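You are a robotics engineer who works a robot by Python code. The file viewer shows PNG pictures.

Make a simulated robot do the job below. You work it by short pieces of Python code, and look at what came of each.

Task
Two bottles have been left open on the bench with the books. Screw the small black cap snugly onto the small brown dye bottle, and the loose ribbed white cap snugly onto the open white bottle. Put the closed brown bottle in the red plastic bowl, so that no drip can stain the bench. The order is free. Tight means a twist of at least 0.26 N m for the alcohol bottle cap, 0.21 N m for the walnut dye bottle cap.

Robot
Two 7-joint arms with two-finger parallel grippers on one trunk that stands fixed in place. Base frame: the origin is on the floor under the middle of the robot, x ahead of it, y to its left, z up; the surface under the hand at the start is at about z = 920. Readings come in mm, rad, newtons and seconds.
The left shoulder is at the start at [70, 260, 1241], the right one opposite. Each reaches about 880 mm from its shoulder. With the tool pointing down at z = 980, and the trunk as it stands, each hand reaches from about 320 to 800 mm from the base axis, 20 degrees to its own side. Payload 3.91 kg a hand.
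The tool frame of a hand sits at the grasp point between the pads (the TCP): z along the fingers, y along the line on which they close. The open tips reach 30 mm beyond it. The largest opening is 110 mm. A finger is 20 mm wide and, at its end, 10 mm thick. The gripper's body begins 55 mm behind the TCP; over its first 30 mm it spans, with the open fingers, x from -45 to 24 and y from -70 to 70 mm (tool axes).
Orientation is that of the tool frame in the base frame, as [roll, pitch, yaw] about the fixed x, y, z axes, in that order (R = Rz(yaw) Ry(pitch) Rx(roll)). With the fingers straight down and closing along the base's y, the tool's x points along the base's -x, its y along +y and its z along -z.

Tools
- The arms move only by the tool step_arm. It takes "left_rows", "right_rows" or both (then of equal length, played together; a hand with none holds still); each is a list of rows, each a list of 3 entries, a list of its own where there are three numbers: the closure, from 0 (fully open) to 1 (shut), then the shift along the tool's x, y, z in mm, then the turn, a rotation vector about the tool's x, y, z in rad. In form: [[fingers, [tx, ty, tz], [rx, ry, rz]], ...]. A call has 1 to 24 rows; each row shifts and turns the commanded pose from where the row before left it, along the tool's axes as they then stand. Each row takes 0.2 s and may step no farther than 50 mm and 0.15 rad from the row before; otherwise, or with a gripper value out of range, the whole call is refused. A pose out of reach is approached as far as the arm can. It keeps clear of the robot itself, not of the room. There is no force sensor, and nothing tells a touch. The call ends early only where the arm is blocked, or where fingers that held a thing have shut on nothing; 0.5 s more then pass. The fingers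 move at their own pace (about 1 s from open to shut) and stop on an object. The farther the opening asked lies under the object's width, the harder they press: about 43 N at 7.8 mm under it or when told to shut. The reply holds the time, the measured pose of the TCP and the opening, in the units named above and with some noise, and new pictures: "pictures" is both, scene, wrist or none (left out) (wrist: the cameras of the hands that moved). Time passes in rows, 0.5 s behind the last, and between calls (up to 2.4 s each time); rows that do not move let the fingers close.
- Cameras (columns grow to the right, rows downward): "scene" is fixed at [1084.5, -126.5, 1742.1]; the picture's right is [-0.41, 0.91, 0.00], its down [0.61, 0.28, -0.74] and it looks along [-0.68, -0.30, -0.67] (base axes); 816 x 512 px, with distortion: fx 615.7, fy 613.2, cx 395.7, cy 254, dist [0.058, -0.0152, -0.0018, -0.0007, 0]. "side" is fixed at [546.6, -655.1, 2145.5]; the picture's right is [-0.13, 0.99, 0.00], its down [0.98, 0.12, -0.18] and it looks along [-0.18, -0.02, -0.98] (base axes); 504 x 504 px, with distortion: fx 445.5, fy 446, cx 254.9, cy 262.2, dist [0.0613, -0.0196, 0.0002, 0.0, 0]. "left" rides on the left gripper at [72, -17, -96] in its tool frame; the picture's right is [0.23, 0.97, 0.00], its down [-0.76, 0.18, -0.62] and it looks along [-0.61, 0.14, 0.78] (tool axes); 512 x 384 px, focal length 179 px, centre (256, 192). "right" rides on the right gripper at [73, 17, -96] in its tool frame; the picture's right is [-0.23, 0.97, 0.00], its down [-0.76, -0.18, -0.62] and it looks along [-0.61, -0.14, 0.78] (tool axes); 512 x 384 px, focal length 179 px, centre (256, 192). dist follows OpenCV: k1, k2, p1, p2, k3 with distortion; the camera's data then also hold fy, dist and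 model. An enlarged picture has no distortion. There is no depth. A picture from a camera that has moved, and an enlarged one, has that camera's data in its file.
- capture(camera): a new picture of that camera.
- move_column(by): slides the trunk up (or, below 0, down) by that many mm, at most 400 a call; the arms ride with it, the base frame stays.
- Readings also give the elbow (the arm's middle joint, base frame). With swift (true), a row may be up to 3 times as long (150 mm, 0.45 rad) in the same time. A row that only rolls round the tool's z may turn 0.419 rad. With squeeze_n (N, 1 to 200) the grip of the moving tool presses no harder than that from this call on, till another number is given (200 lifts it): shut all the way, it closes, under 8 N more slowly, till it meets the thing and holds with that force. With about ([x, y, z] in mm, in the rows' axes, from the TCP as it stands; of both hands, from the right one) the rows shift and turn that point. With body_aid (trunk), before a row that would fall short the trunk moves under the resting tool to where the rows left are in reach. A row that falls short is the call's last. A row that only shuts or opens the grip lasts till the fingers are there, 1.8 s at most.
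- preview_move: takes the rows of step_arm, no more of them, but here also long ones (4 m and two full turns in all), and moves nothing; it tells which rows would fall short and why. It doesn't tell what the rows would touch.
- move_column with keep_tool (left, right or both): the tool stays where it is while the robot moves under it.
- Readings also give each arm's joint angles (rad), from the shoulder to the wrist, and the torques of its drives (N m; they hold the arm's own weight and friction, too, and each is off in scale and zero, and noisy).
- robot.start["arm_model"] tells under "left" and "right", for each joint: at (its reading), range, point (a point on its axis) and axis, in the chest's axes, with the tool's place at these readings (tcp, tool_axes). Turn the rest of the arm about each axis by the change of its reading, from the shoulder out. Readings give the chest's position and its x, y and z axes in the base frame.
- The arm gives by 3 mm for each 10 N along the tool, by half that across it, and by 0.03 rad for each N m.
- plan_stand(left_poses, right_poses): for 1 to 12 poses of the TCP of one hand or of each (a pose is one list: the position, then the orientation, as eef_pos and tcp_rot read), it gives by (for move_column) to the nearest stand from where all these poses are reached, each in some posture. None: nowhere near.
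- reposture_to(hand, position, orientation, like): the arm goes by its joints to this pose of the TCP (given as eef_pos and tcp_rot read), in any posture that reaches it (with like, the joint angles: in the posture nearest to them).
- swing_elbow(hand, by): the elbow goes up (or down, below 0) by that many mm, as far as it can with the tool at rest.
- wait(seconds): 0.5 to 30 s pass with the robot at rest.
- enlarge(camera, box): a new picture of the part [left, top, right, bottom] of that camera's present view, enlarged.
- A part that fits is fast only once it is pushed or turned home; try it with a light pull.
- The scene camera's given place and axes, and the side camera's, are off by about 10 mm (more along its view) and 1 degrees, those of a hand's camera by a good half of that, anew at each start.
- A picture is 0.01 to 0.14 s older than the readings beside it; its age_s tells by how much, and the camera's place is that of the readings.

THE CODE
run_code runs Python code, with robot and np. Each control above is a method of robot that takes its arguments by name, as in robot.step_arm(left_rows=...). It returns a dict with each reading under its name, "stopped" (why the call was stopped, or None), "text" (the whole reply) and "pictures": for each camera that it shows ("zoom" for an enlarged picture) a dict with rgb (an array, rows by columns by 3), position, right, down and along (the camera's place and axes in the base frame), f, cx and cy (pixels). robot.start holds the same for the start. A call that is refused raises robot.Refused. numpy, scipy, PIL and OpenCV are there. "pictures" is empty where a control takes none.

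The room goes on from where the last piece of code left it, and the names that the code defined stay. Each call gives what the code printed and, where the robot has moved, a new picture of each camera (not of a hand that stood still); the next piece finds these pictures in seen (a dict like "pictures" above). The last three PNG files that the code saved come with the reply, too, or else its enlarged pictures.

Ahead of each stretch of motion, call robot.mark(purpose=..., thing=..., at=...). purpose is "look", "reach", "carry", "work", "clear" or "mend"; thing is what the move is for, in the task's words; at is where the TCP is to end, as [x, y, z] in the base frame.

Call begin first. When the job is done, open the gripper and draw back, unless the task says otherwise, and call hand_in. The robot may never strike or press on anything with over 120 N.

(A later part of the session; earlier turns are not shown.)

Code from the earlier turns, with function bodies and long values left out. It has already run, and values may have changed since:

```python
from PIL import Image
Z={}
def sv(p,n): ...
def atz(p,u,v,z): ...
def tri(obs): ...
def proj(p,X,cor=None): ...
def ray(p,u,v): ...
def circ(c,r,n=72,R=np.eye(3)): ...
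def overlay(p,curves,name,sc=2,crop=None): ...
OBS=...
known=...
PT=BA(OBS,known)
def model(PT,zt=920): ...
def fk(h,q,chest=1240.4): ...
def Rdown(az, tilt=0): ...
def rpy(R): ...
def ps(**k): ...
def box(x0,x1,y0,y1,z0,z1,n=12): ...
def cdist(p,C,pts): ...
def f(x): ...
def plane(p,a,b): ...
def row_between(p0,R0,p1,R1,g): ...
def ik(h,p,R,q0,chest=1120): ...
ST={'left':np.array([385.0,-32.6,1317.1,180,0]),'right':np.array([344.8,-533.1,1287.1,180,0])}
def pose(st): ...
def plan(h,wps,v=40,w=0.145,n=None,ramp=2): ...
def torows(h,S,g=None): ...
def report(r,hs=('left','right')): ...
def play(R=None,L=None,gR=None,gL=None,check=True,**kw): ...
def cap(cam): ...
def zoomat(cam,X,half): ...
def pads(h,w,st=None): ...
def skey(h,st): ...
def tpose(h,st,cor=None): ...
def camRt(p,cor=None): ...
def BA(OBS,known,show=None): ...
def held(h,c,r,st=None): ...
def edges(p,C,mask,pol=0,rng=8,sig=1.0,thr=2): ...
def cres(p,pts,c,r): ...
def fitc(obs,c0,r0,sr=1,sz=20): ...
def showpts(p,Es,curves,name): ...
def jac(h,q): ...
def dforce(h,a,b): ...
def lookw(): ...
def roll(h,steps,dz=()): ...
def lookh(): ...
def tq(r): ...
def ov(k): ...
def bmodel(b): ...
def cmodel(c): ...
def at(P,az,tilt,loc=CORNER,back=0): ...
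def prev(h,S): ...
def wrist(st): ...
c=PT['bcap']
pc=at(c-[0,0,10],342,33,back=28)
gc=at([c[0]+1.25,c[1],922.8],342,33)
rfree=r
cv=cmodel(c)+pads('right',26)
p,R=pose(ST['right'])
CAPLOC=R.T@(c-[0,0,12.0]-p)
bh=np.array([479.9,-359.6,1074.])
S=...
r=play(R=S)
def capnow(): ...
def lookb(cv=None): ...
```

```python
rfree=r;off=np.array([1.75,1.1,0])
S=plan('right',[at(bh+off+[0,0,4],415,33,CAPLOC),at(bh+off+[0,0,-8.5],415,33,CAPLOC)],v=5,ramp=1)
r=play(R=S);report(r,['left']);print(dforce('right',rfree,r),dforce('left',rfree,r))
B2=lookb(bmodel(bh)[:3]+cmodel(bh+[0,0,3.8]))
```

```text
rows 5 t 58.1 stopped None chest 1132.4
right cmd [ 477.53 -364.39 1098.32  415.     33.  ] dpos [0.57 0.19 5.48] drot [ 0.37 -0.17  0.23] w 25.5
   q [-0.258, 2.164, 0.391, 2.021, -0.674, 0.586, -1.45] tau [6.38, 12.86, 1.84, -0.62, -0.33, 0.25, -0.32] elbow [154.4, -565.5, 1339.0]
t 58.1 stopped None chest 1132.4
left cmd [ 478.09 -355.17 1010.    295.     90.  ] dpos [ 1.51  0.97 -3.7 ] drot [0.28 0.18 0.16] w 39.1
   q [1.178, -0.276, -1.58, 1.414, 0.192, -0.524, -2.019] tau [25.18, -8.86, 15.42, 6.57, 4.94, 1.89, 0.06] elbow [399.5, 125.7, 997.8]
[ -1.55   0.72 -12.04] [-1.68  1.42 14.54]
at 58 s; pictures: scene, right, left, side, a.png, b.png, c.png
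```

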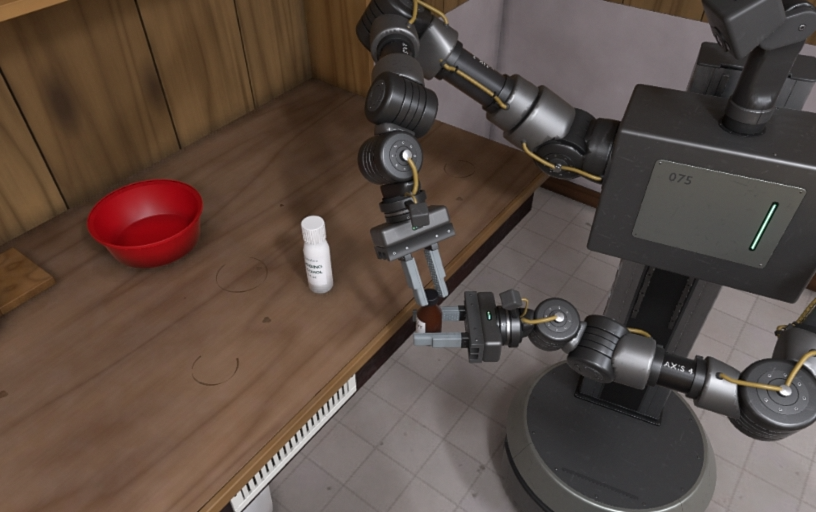

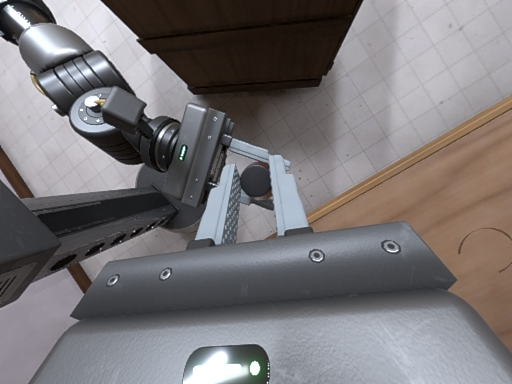

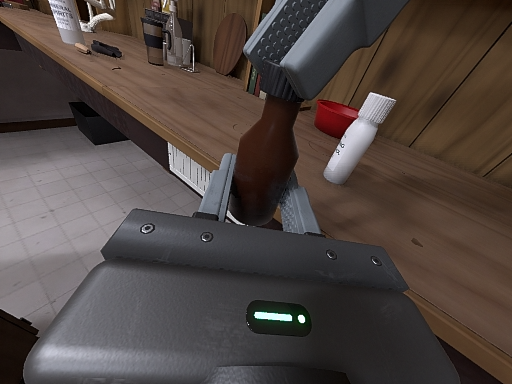

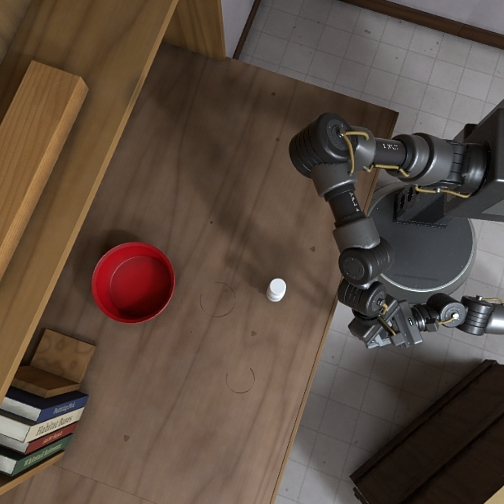

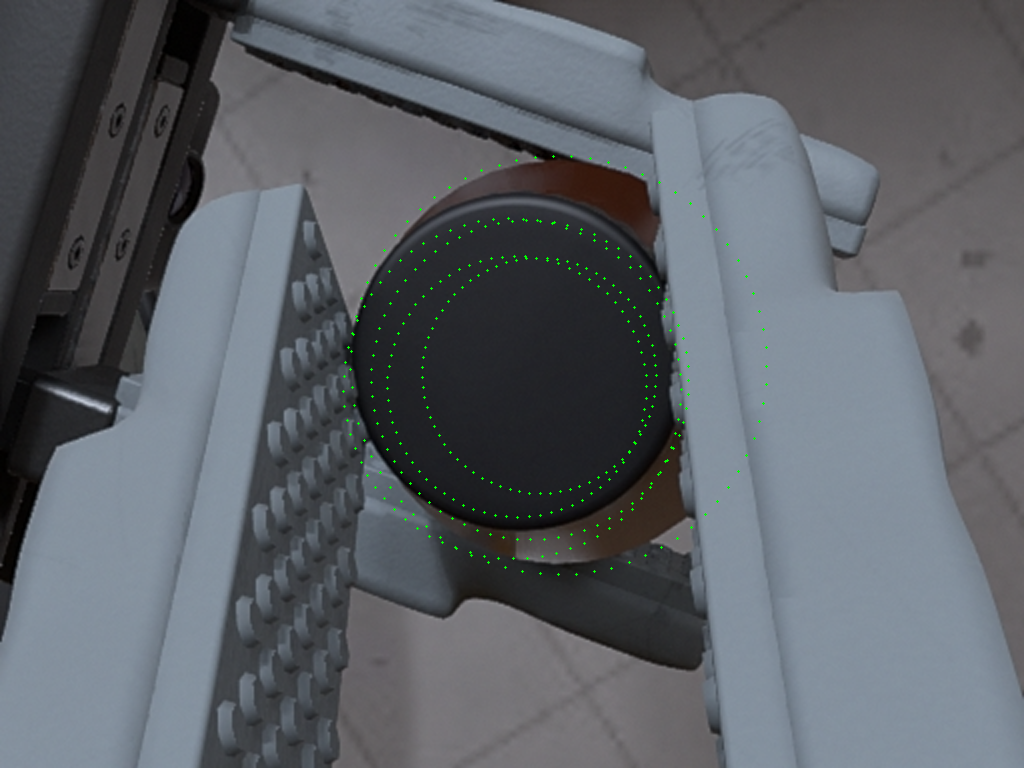

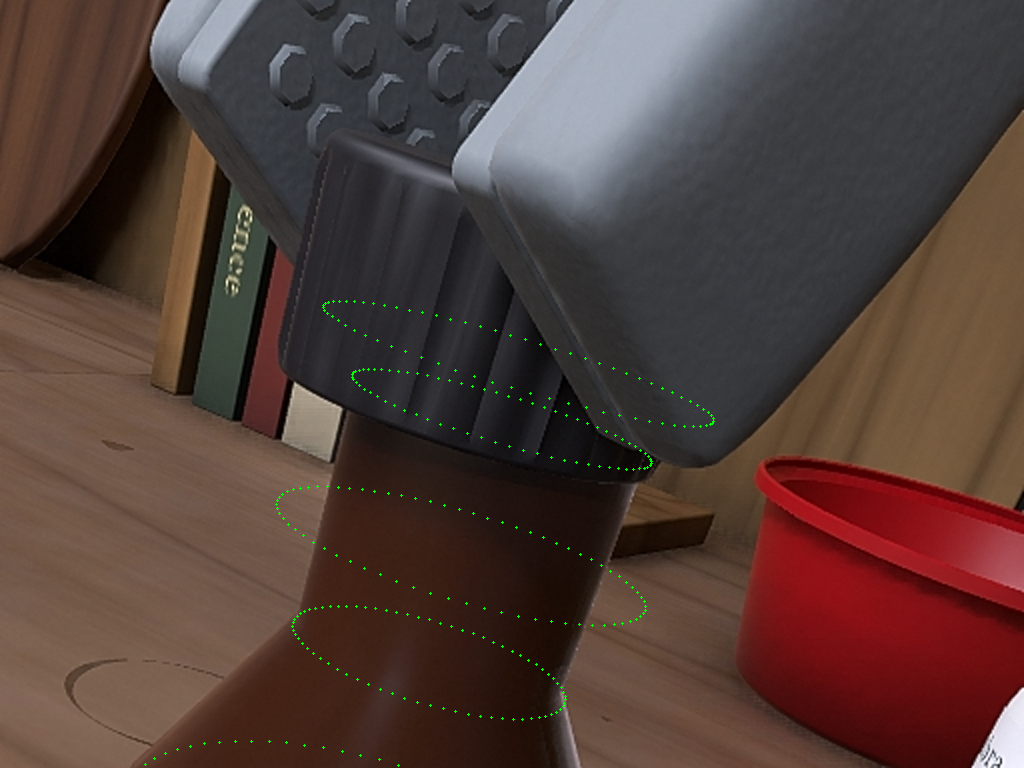

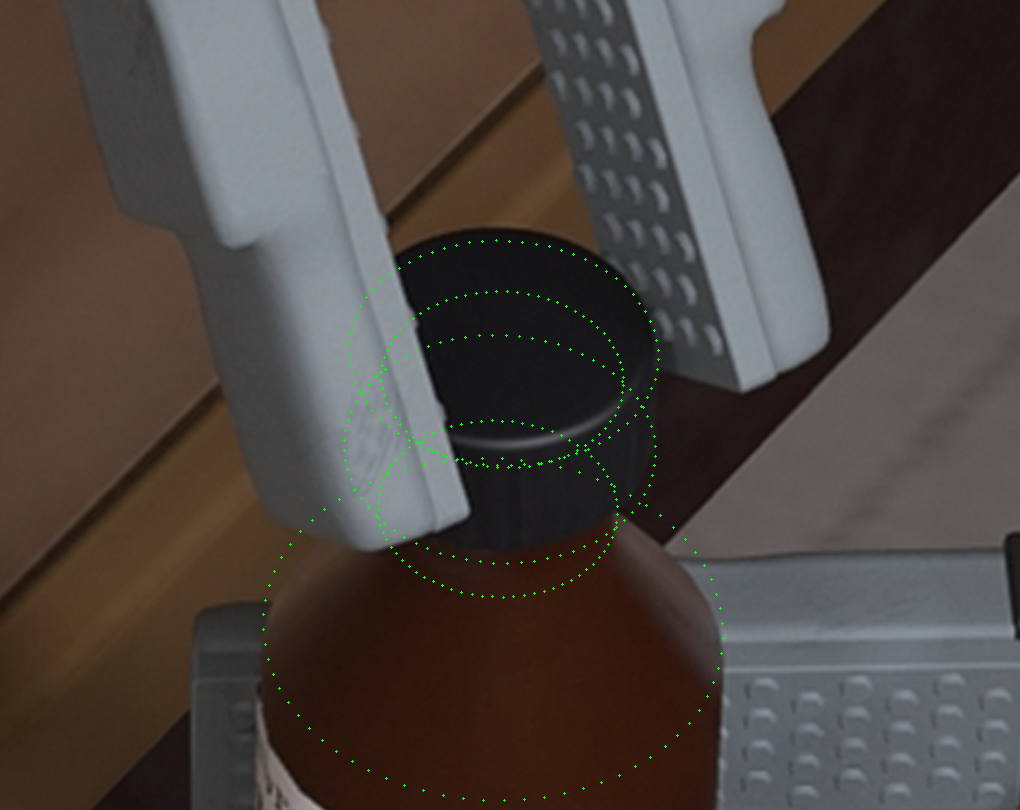

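```python
off=np.array([0.15,0.5,0])
tgt=at(bh+off+[0,0,-2.5],415,33,CAPLOC)
robot.mark(purpose='mend',thing='small black cap, caught on the bottle rim',at=[float(a) for a in tgt[:3]])
S=np.array([at(bh+[1.4,1.0,-4.5],415,33,CAPLOC),tgt])
r=play(R=S);report(r,['left']);print(dforce('right',rfree,r),dforce('left',rfree,r))
B3=lookb(bmodel(bh)[:3]+cmodel(bh+[0,0,10]))
```

```text
rows 2 t 58.7 stopped None chest 1132.4
right cmd [ 475.93 -364.99 1104.32  415.     33.  ] dpos [ 2.47 -0.01  2.38] drot [ 0.37 -0.17  0.23] w 25.5
   q [-0.251, 2.168, 0.393, 2.019, -0.679, 0.593, -1.447] tau [8.48, 12.98, 3.16, -1.52, 0.13, 0.38, -0.31] elbow [152.0, -566.3, 1338.4]
t 58.7 stopped None chest 1132.4
left cmd [ 478.09 -355.17 1010.    295.     90.  ] dpos [ 0.91 -0.13  0.7 ] drot [0.05 0.15 0.16] w 39.1
   q [1.182, -0.278, -1.576, 1.417, 0.192, -0.524, -2.018] tau [23.44, -6.64, 13.43, 4.9, 3.92, 1.11, 0.08] elbow [400.5, 129.6, 996.4]
[-2.97 -0.42 -6.89] [-0.01  1.53  9.41]
at 59 s; pictures: scene, right, left, side, a.png, b.png, c.png
```

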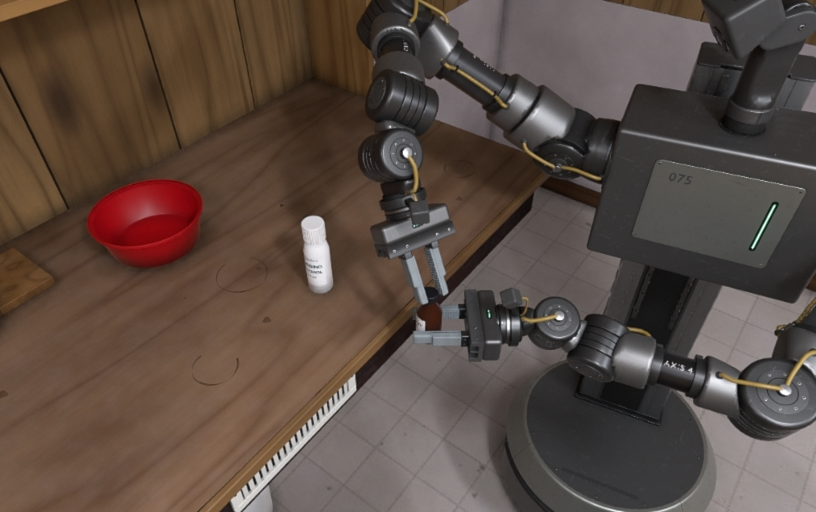

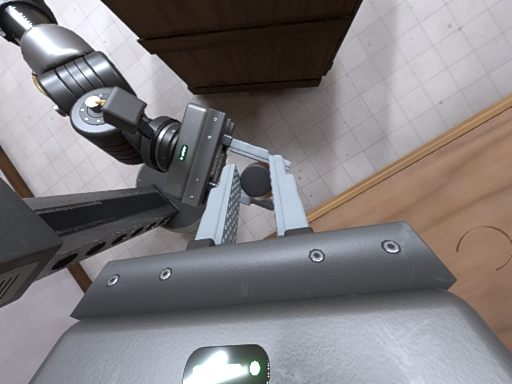

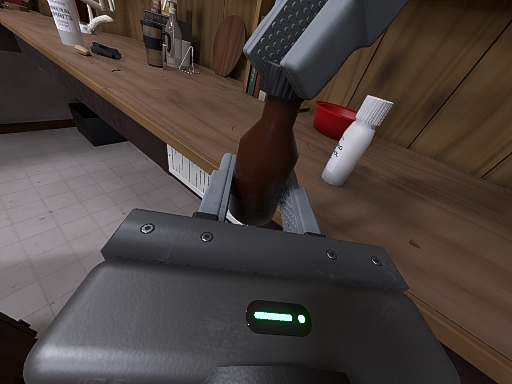

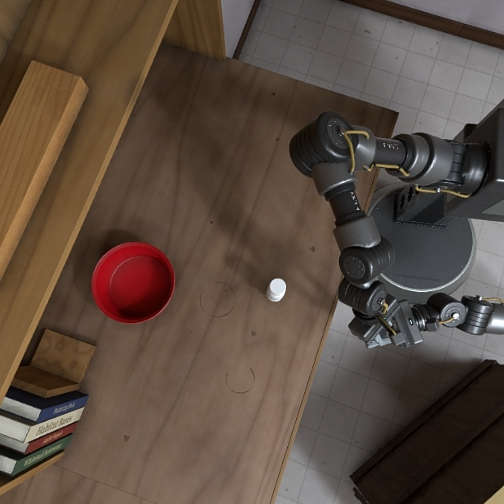

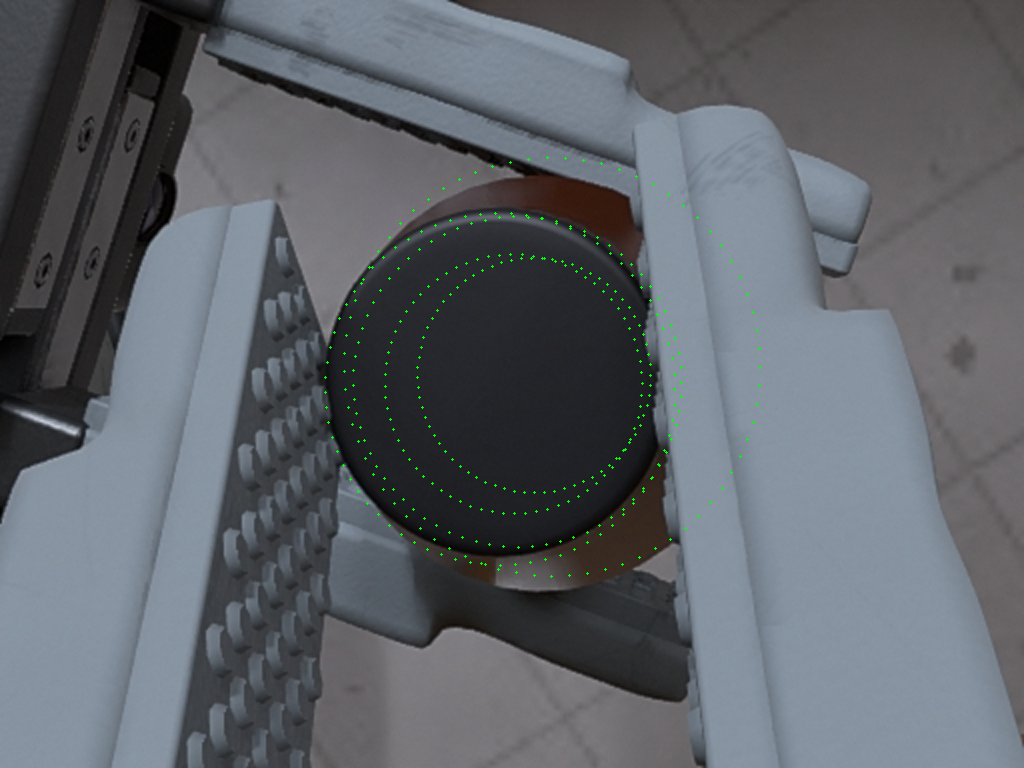

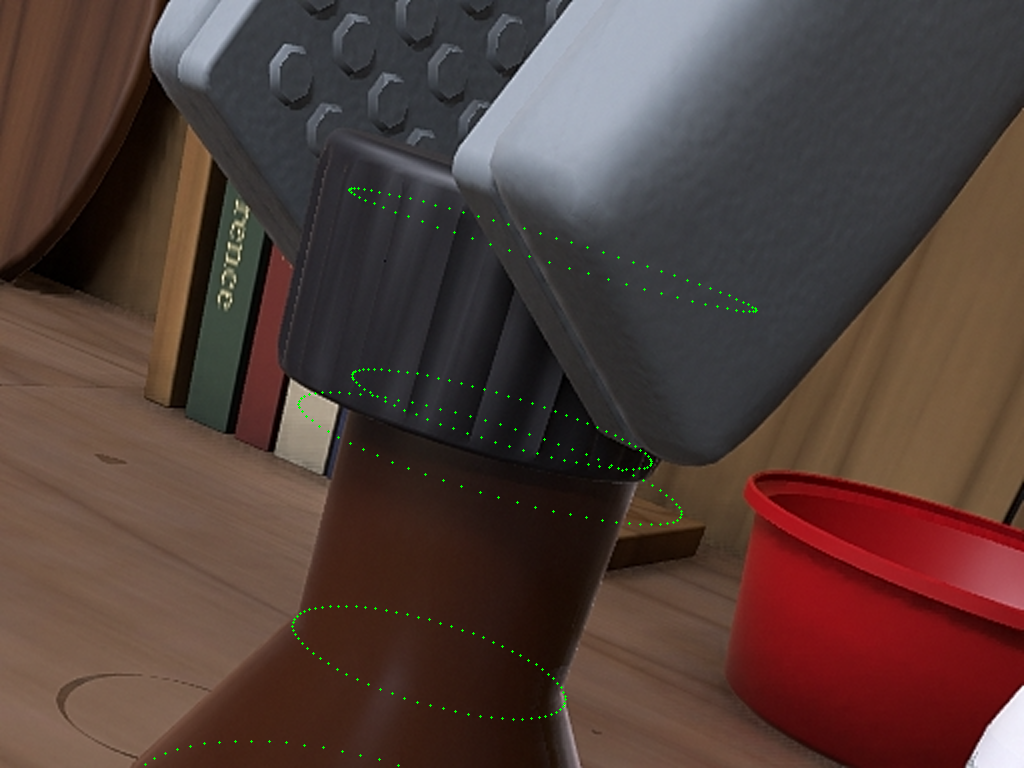

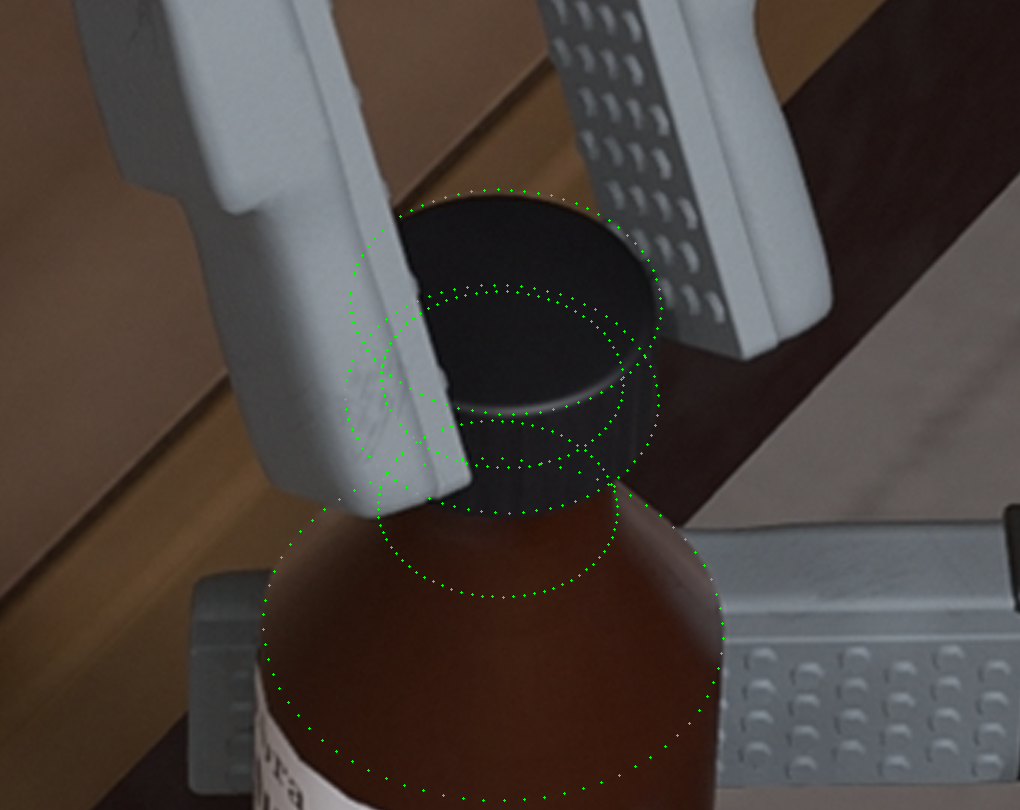

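```python
r=play(R=np.array([at(bh+off+[0,0,1.5],415,33,CAPLOC)]));report(r,['left']);print(dforce('right',rfree,r),dforce('left',rfree,r))
B4=lookb(bmodel(bh)[:3]+cmodel(bh+[0,0,13.8]))
```

```text
rows 1 t 59.3 stopped None chest 1132.4
right cmd [ 475.93 -364.99 1108.32  415.     33.  ] dpos [1.87 0.09 0.78] drot [ 0.22 -0.19 -0.01] w 25.5
   q [-0.248, 2.169, 0.393, 2.019, -0.681, 0.597, -1.445] tau [11.03, 13.03, 4.93, -2.72, 0.96, 0.29, -0.3] elbow [148.1, -568.2, 1340.2]
t 59.3 stopped None chest 1132.4
left cmd [ 478.09 -355.17 1010.    295.     90.  ] dpos [0.11 0.17 1.  ] drot [-0.24 -0.13  0.05] w 39.1
   q [1.182, -0.278, -1.578, 1.415, 0.194, -0.522, -2.019] tau [20.13, -5.39, 10.07, 3.17, 2.46, 0.71, 0.0] elbow [400.5, 129.6, 996.4]
[-3.45 -1.03 -0.84] [ 0.9  -1.09  1.51]
at 59 s; pictures: scene, left, side, a.png, b.png, c.png
```

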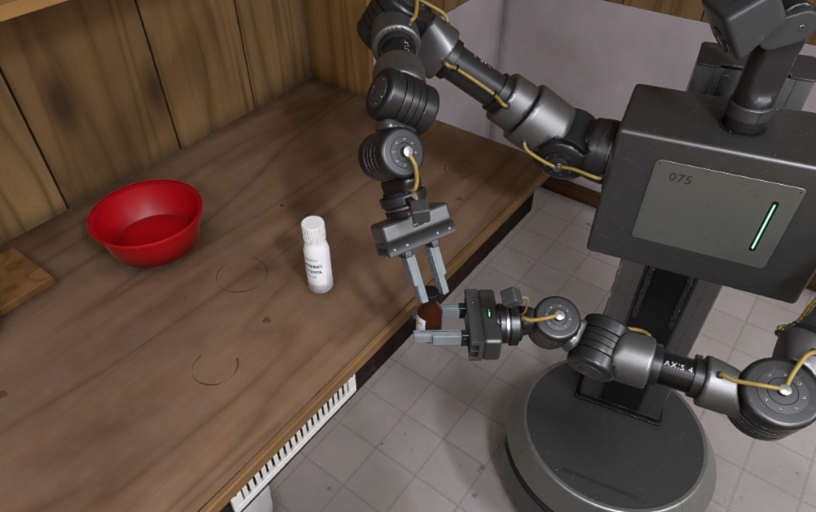

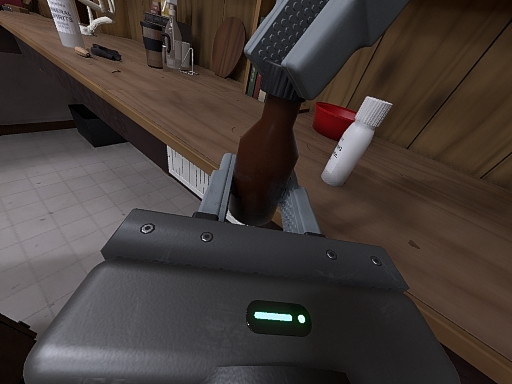

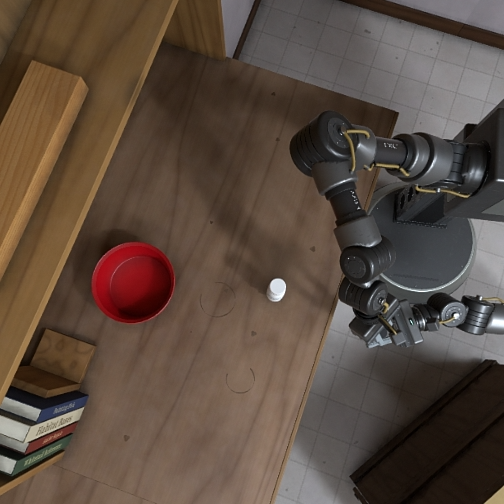

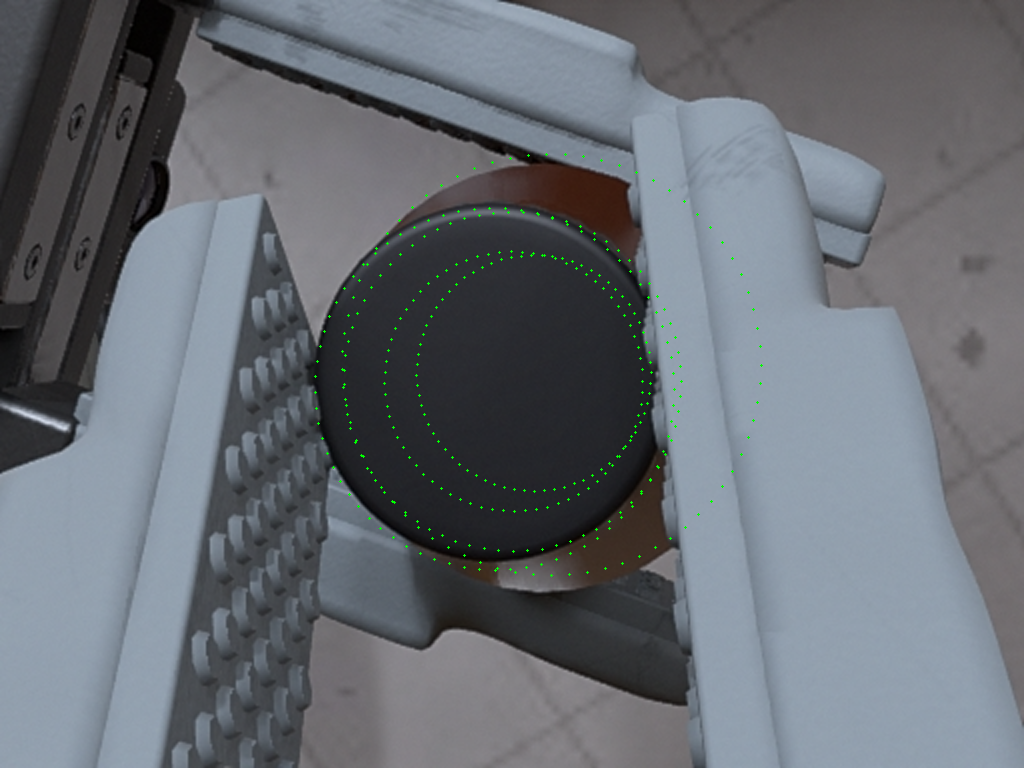

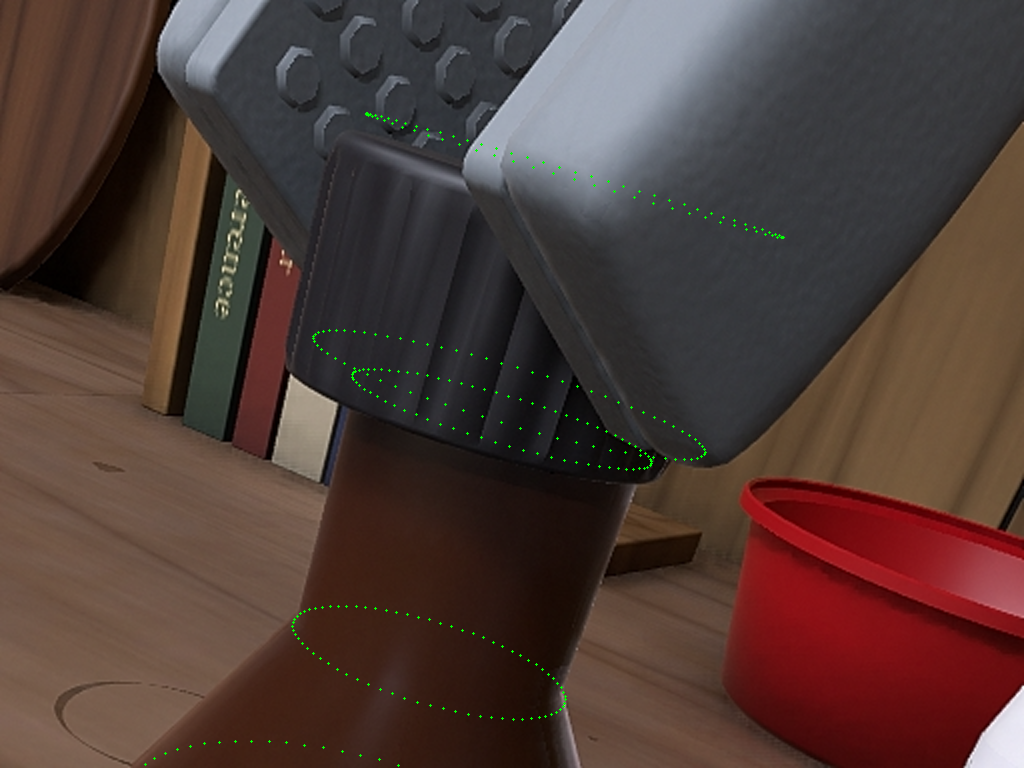

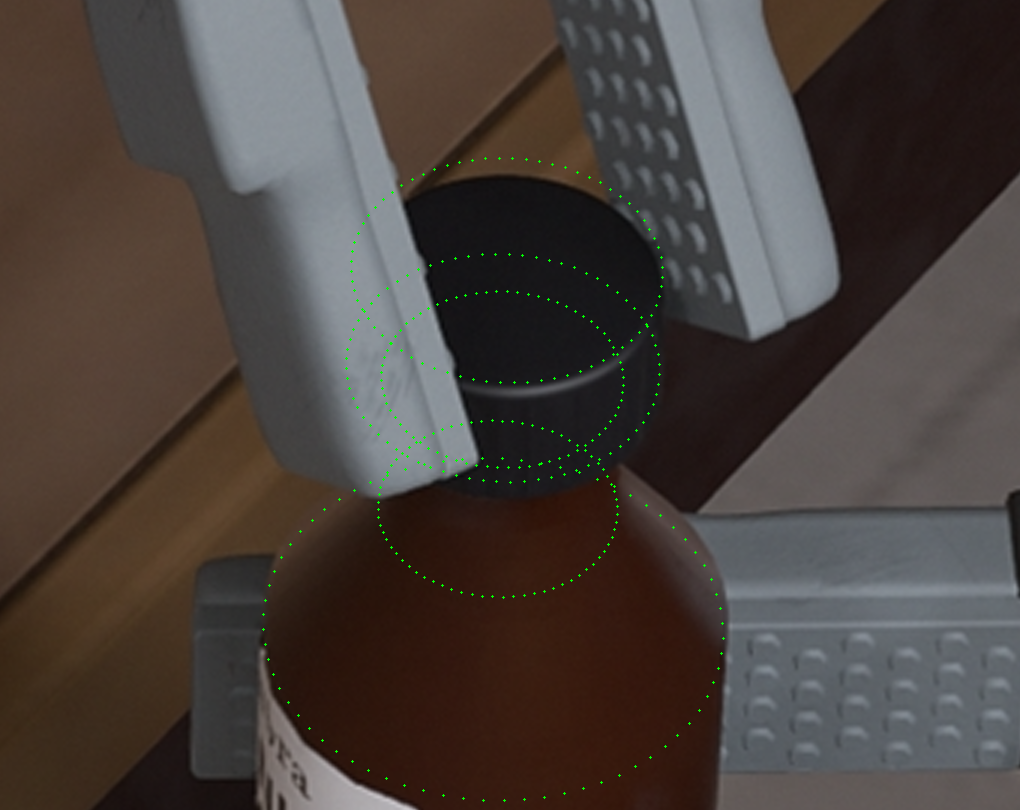

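```python
r=robot.wait(seconds=0.6);report(r);print(dforce('right',rfree,r),dforce('left',rfree,r))
B5=lookb(bmodel(bh)[:3]+cmodel(bh+[0,0,12.3]))
```

```text
t 59.9 stopped None chest 1132.4
left cmd [ 478.09 -355.17 1010.    295.     90.  ] dpos [ 0.11 -0.63  0.5 ] drot [-0.03  0.04  0.11] w 39.1
   q [1.182, -0.278, -1.578, 1.414, 0.194, -0.522, -2.019] tau [19.87, -4.96, 9.71, 3.06, 2.07, 0.49, 0.01] elbow [400.5, 129.6, 996.4]
right cmd [ 475.93 -364.99 1108.32  415.     33.  ] dpos [ 0.87 -0.61 -0.42] drot [ 0.28 -0.1  -0.06] w 25.5
   q [-0.248, 2.169, 0.391, 2.021, -0.682, 0.597, -1.445] tau [10.97, 13.08, 6.0, -2.59, 1.29, 0.22, -0.2] elbow [152.8, -564.8, 1340.4]
[-1.82  1.68 -0.79] [ 0.78 -0.41  0.63]
at 60 s; pictures: scene, left, side, a.png, b.png, c.png
```

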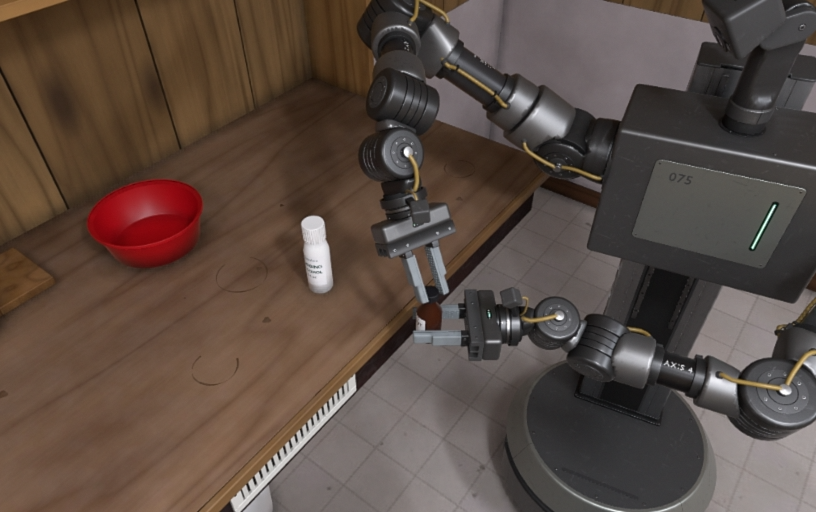

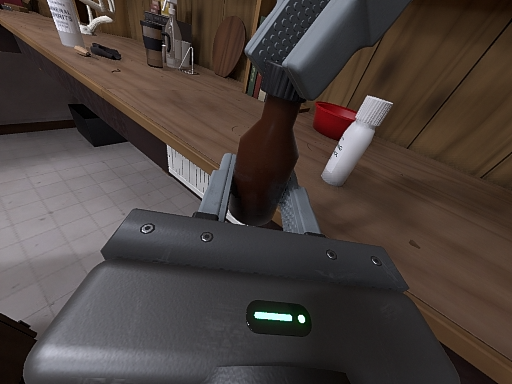

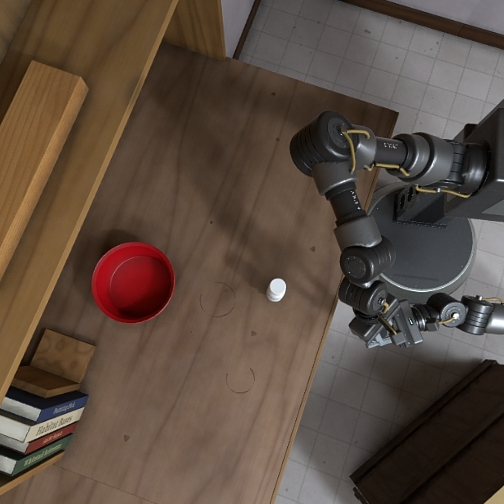

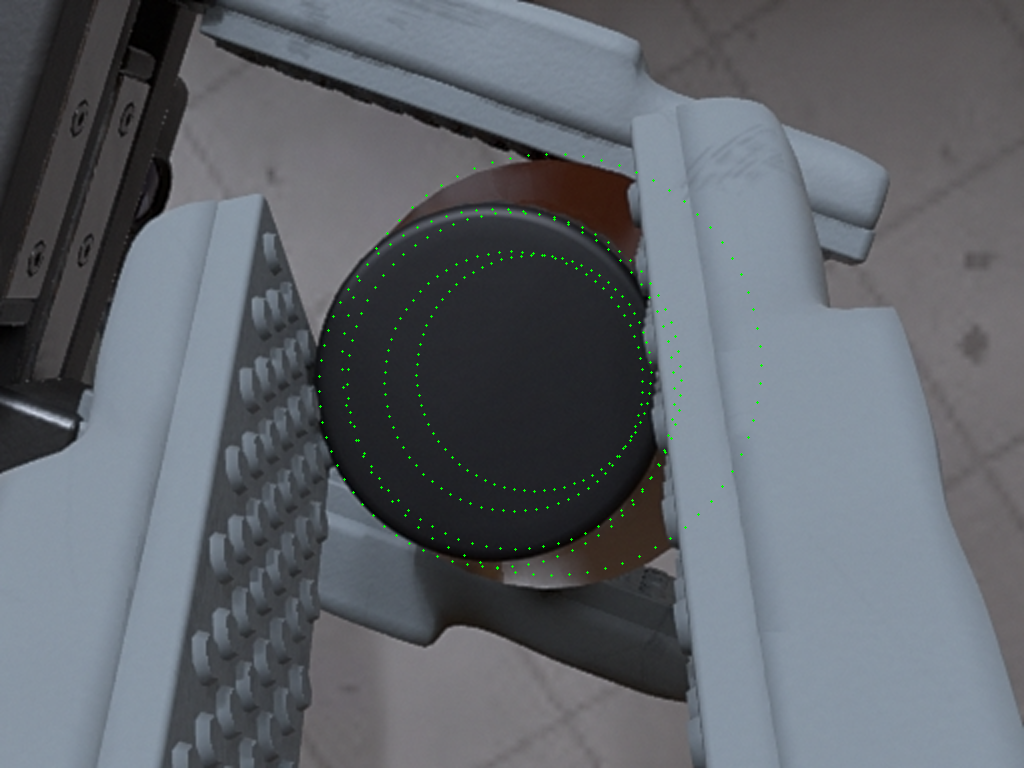

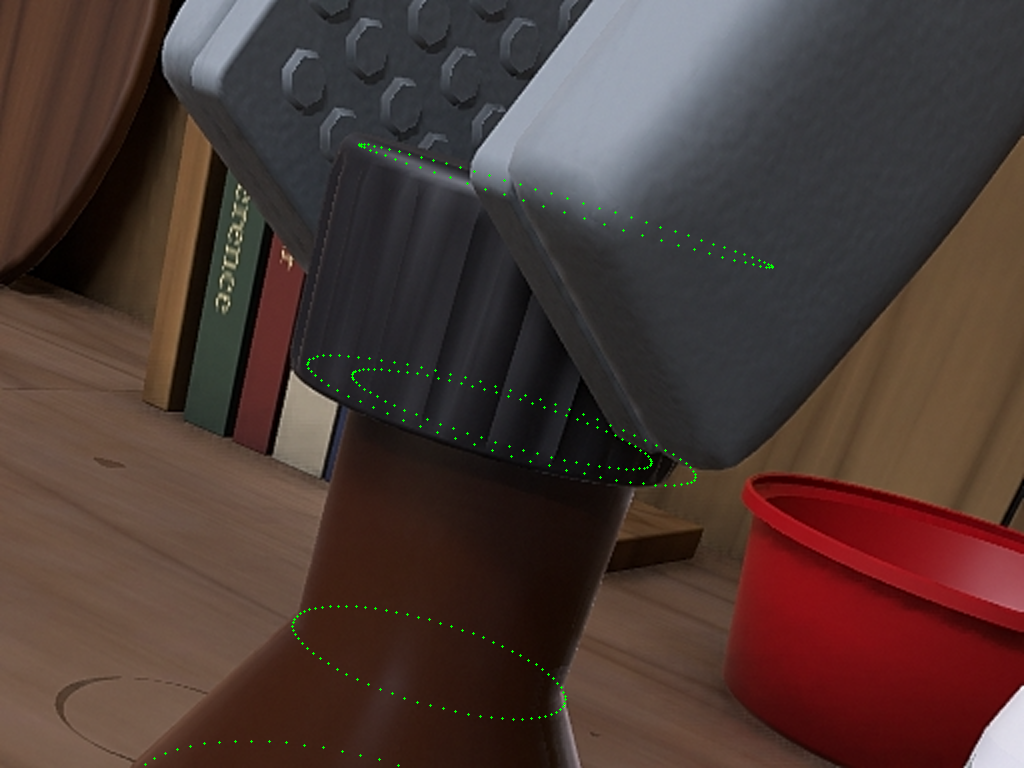

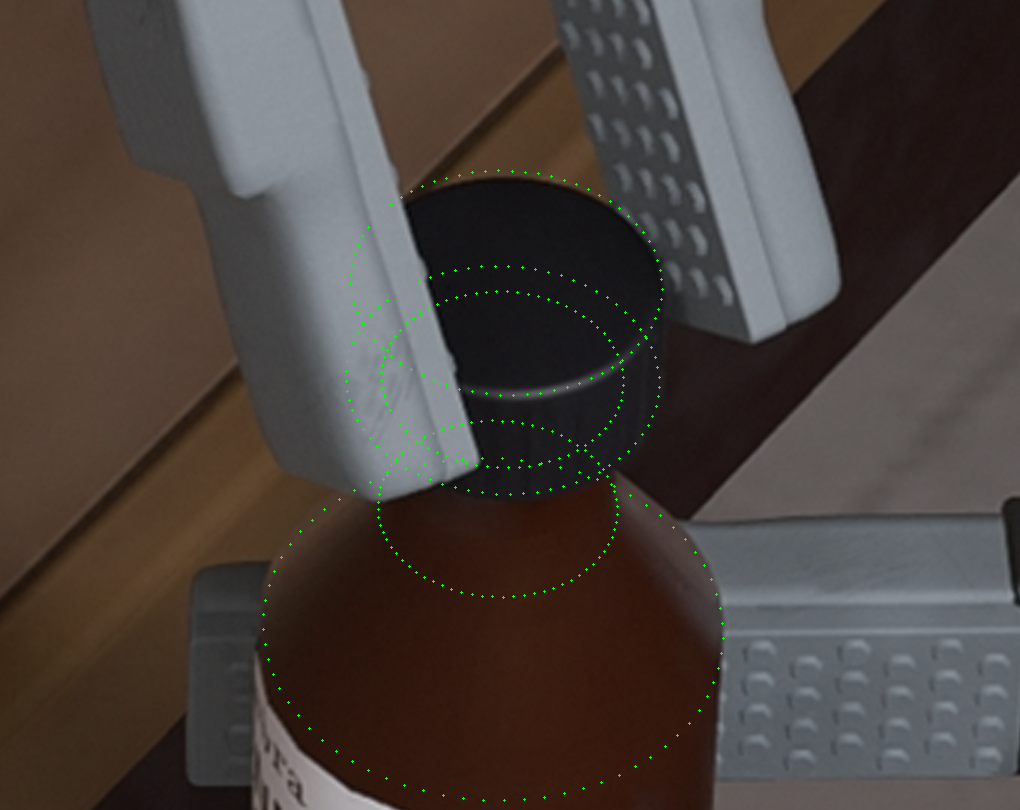

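```python
off=np.array([-0.4,-0.4,1.5]);rfree=r
robot.mark(purpose='carry',thing='small black cap onto the brown dye bottle',at=[float(a) for a in at(bh+off-[0,0,8],415,33,CAPLOC)[:3]])
r=play(R=np.array([at(bh+off+[0,0,z],415,33,CAPLOC) for z in (0,-1,-2.5,-4.5)]));report(r,['left']);print(dforce('right',rfree,r),dforce('left',rfree,r))
if dforce('left',rfree,r)[2]<3:
    r=play(R=np.array([at(bh+off+[0,0,z],415,33,CAPLOC) for z in (-6.5,-8.5,-10)]));report(r,['left']);print(dforce('right',rfree,r),dforce('left',rfree,r))
B6=lookb(bmodel(bh)[:3]+cmodel(bh+[0,0,4]))
```

```text
rows 4 t 61.0 stopped None chest 1132.4
right cmd [ 475.38 -365.89 1103.82  415.     33.  ] dpos [0.22 0.29 0.48] drot [0.29 0.01 0.06] w 25.5
   q [-0.25, 2.161, 0.386, 2.025, -0.681, 0.59, -1.452] tau [11.22, 13.74, 5.49, -4.1, 1.08, 0.1, -0.37] elbow [152.2, -567.6, 1339.1]
t 61.0 stopped None chest 1132.4
left cmd [ 478.09 -355.17 1010.    295.     90.  ] dpos [ 0.21 -0.43  0.9 ] drot [0.09 0.04 0.23] w 39.1
   q [1.183, -0.278, -1.576, 1.417, 0.188, -0.525, -2.018] tau [20.16, -4.9, 9.62, 2.99, 2.09, 0.57, 0.04] elbow [399.6, 128.0, 997.5]
[ 1.53 -2.93  0.81] [ 0.2  -0.13  0.13]
rows 3 t 62.0 stopped None chest 1132.4
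right cmd [ 475.38 -365.89 1098.32  415.     33.  ] dpos [ 0.32 -0.61  2.18] drot [ 0.34 -0.02  0.12] w 25.5
   q [-0.255, 2.157, 0.384, 2.03, -0.675, 0.579, -1.454] tau [9.79, 13.31, 4.76, -3.65, 0.65, 0.0, -0.38] elbow [151.2, -568.5, 1337.2]
t 62.0 stopped None chest 1132.4
left cmd [ 478.09 -355.17 1010.    295.     90.  ] dpos [ 0.41 -0.53 -0.9 ] drot [0.3  0.14 0.06] w 38.9
   q [1.183, -0.276, -1.576, 1.415, 0.187, -0.525, -2.016] tau [21.65, -6.06, 10.99, 3.99, 2.85, 0.86, 0.03] elbow [394.4, 127.4, 993.6]
[ 2.62 -2.5  -2.63] [-0.57  0.19  3.78]
at 62 s; pictures: scene, right, left, side, a.png, b.png, c.png
```

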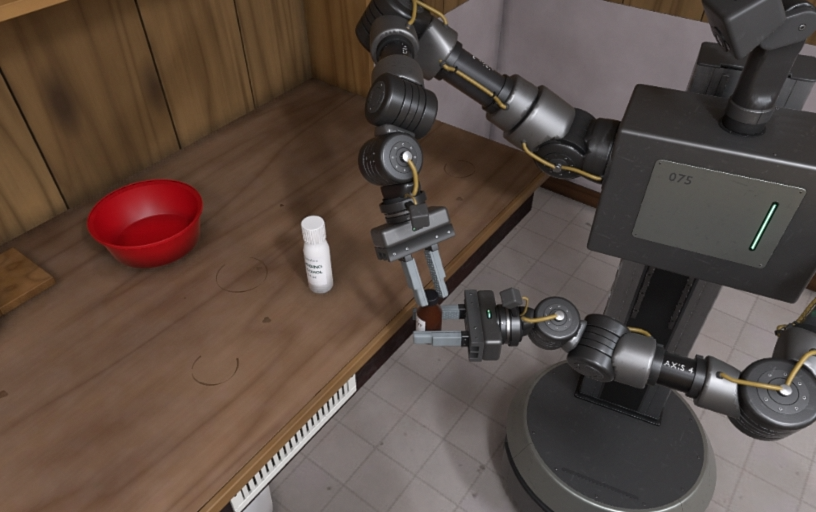

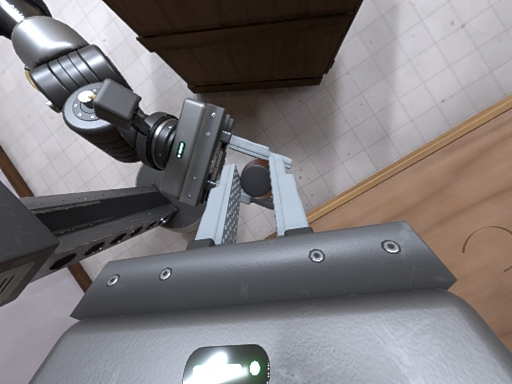

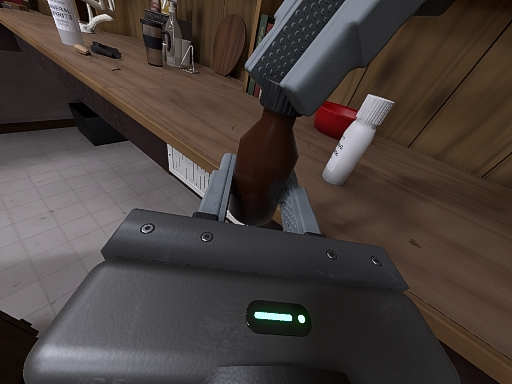

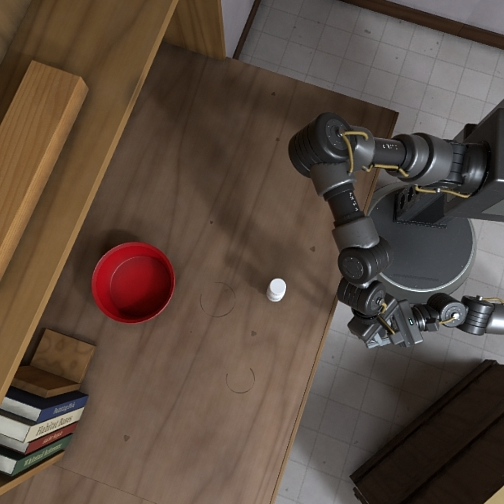

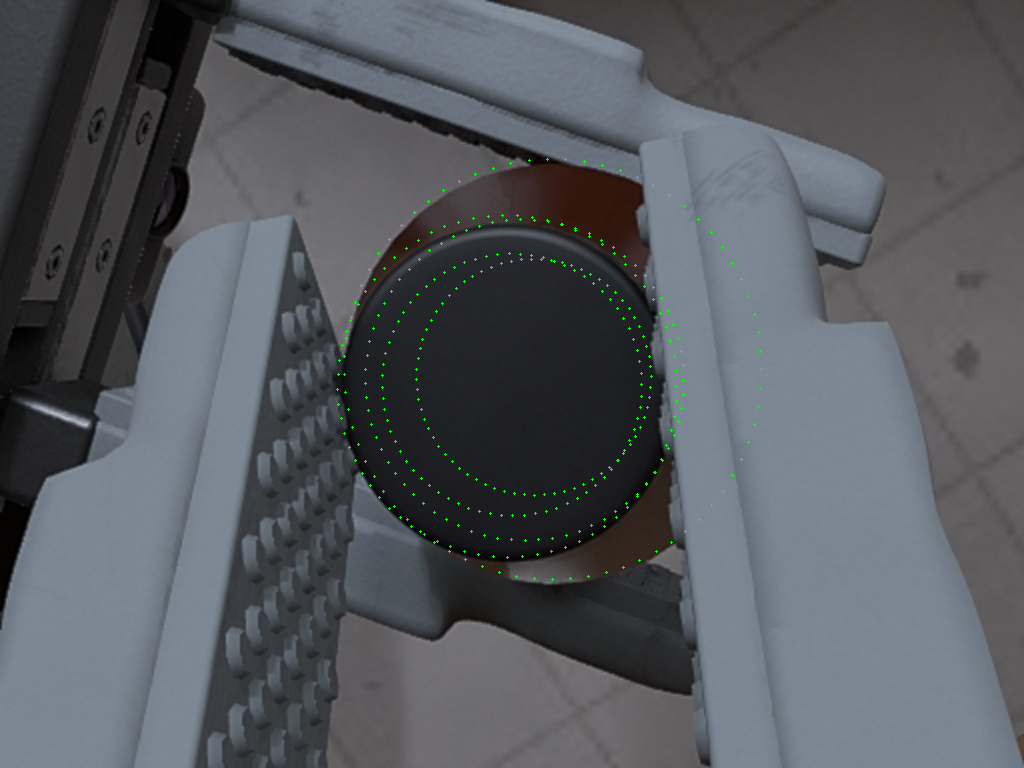

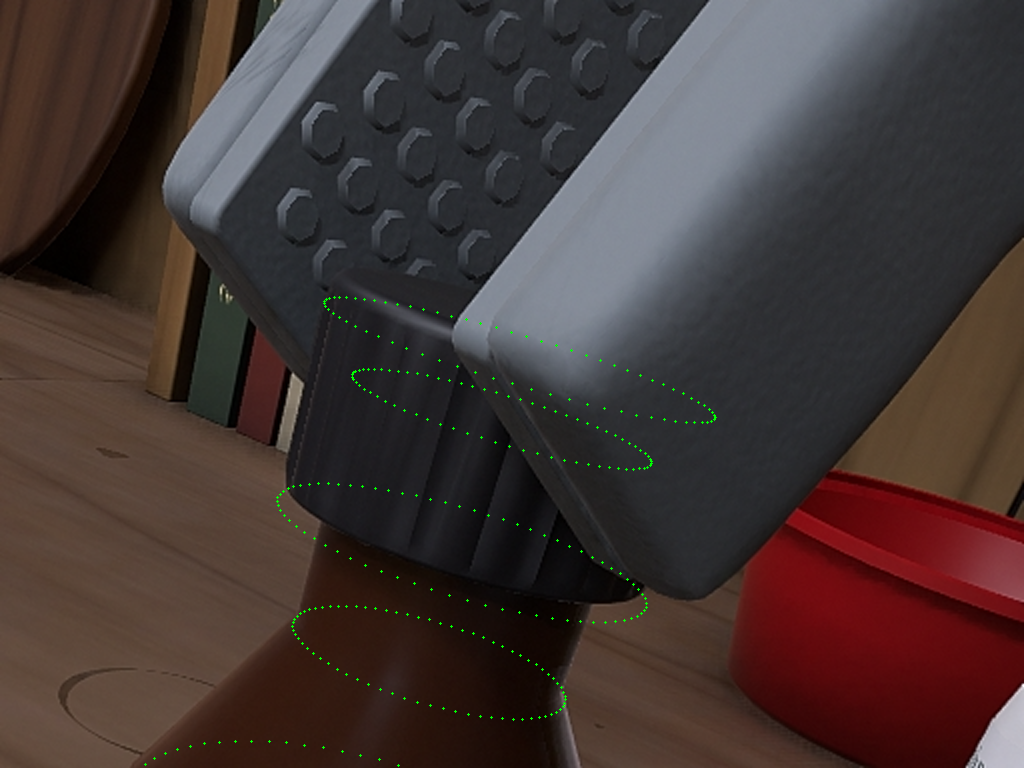

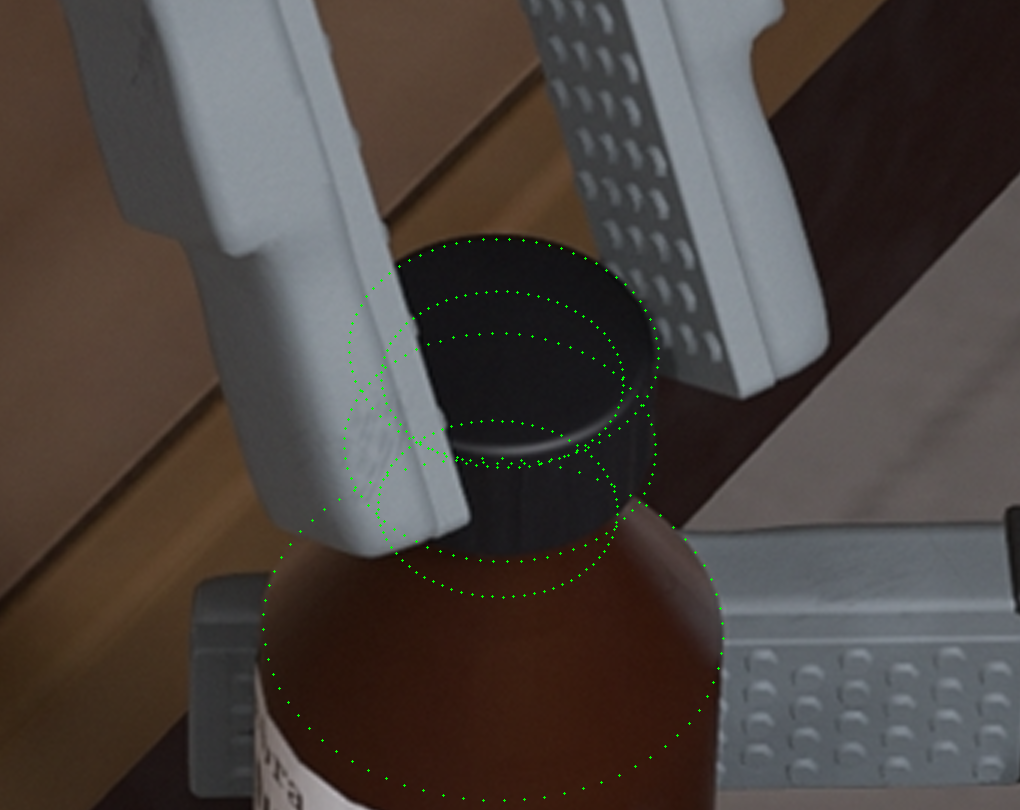

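```python
end=at(bh+off+[0,0,-11.5],362,33,CAPLOC)
robot.mark(purpose='work',thing='screw the small black cap onto the brown dye bottle',at=[float(a) for a in end[:3]])
azs=415-np.cumsum([3,6,8,8,8,8,7,3.5,1.5]);zs=np.linspace(-11,-11.5,len(azs))
r=play(R=np.array([at(bh+off+[0,0,z],a,33,CAPLOC) for a,z in zip(azs,zs)]));report(r,['left']);print(dforce('left',rfree,r),tq(r))
B7=lookb(bmodel(bh)[:3]+cmodel(bh+[0,0,4]))
for a0 in (420,440,460):
    print(a0,prev('right',[[480,-360,1098,a0,0]]+[[480,-360,1098,a,0] for a in (330,220,180,160,150,140,130)]))
```

```text
rows 9 t 64.3 stopped None chest 1132.4
right cmd [ 472.32 -360.25 1096.82  362.     33.  ] dpos [1.08 0.15 1.98] drot [0.27 0.01 0.18] w 25.5
   q [-0.225, 2.37, 0.431, 2.306, -0.813, 0.075, -0.353] tau [7.49, 10.24, 2.6, -2.74, 0.01, 0.31, -0.29] elbow [159.1, -515.6, 1399.3]
t 64.3 stopped None chest 1132.4
left cmd [ 478.09 -355.17 1010.    295.     90.  ] dpos [ 1.01 -0.63 -0.6 ] drot [ 0.07  0.07 -0.01] w 38.9
   q [1.182, -0.278, -1.578, 1.414, 0.19, -0.52, -2.018] tau [21.8, -5.57, 12.35, 4.87, 3.4, 1.13, 0.01] elbow [394.4, 127.4, 993.6]
[-2.42  5.19  6.1 ] -0.0050000000000000044
420 right hand would fall short: row 7, 8 (row 7: joint 5, 7 at its end (1 is at the shoulder); short by 1.0 mm and 0.175 rad; another posture of the arm reaches the last pose; with body_aid the robot looks for a place from which the rows are in reach)
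440 right hand would fall short: row 7, 8 (row 7: joint 5, 7 at its end (1 is at the shoulder); short by 1.0 mm and 0.175 rad; another posture of the arm reaches the last pose; with body_aid the robot looks for a place from which the rows are in reach)
460 right hand would fall short: row 7, 8 (row 7: joint 5, 7 at its end (1 is at the shoulder); short by 1.0 mm and 0.175 rad; another posture of the arm reaches the last pose; with body_aid the robot looks for a place from which the rows are in reach)
at 64 s; pictures: scene, right, left, side, a.png, b.png, c.png
```

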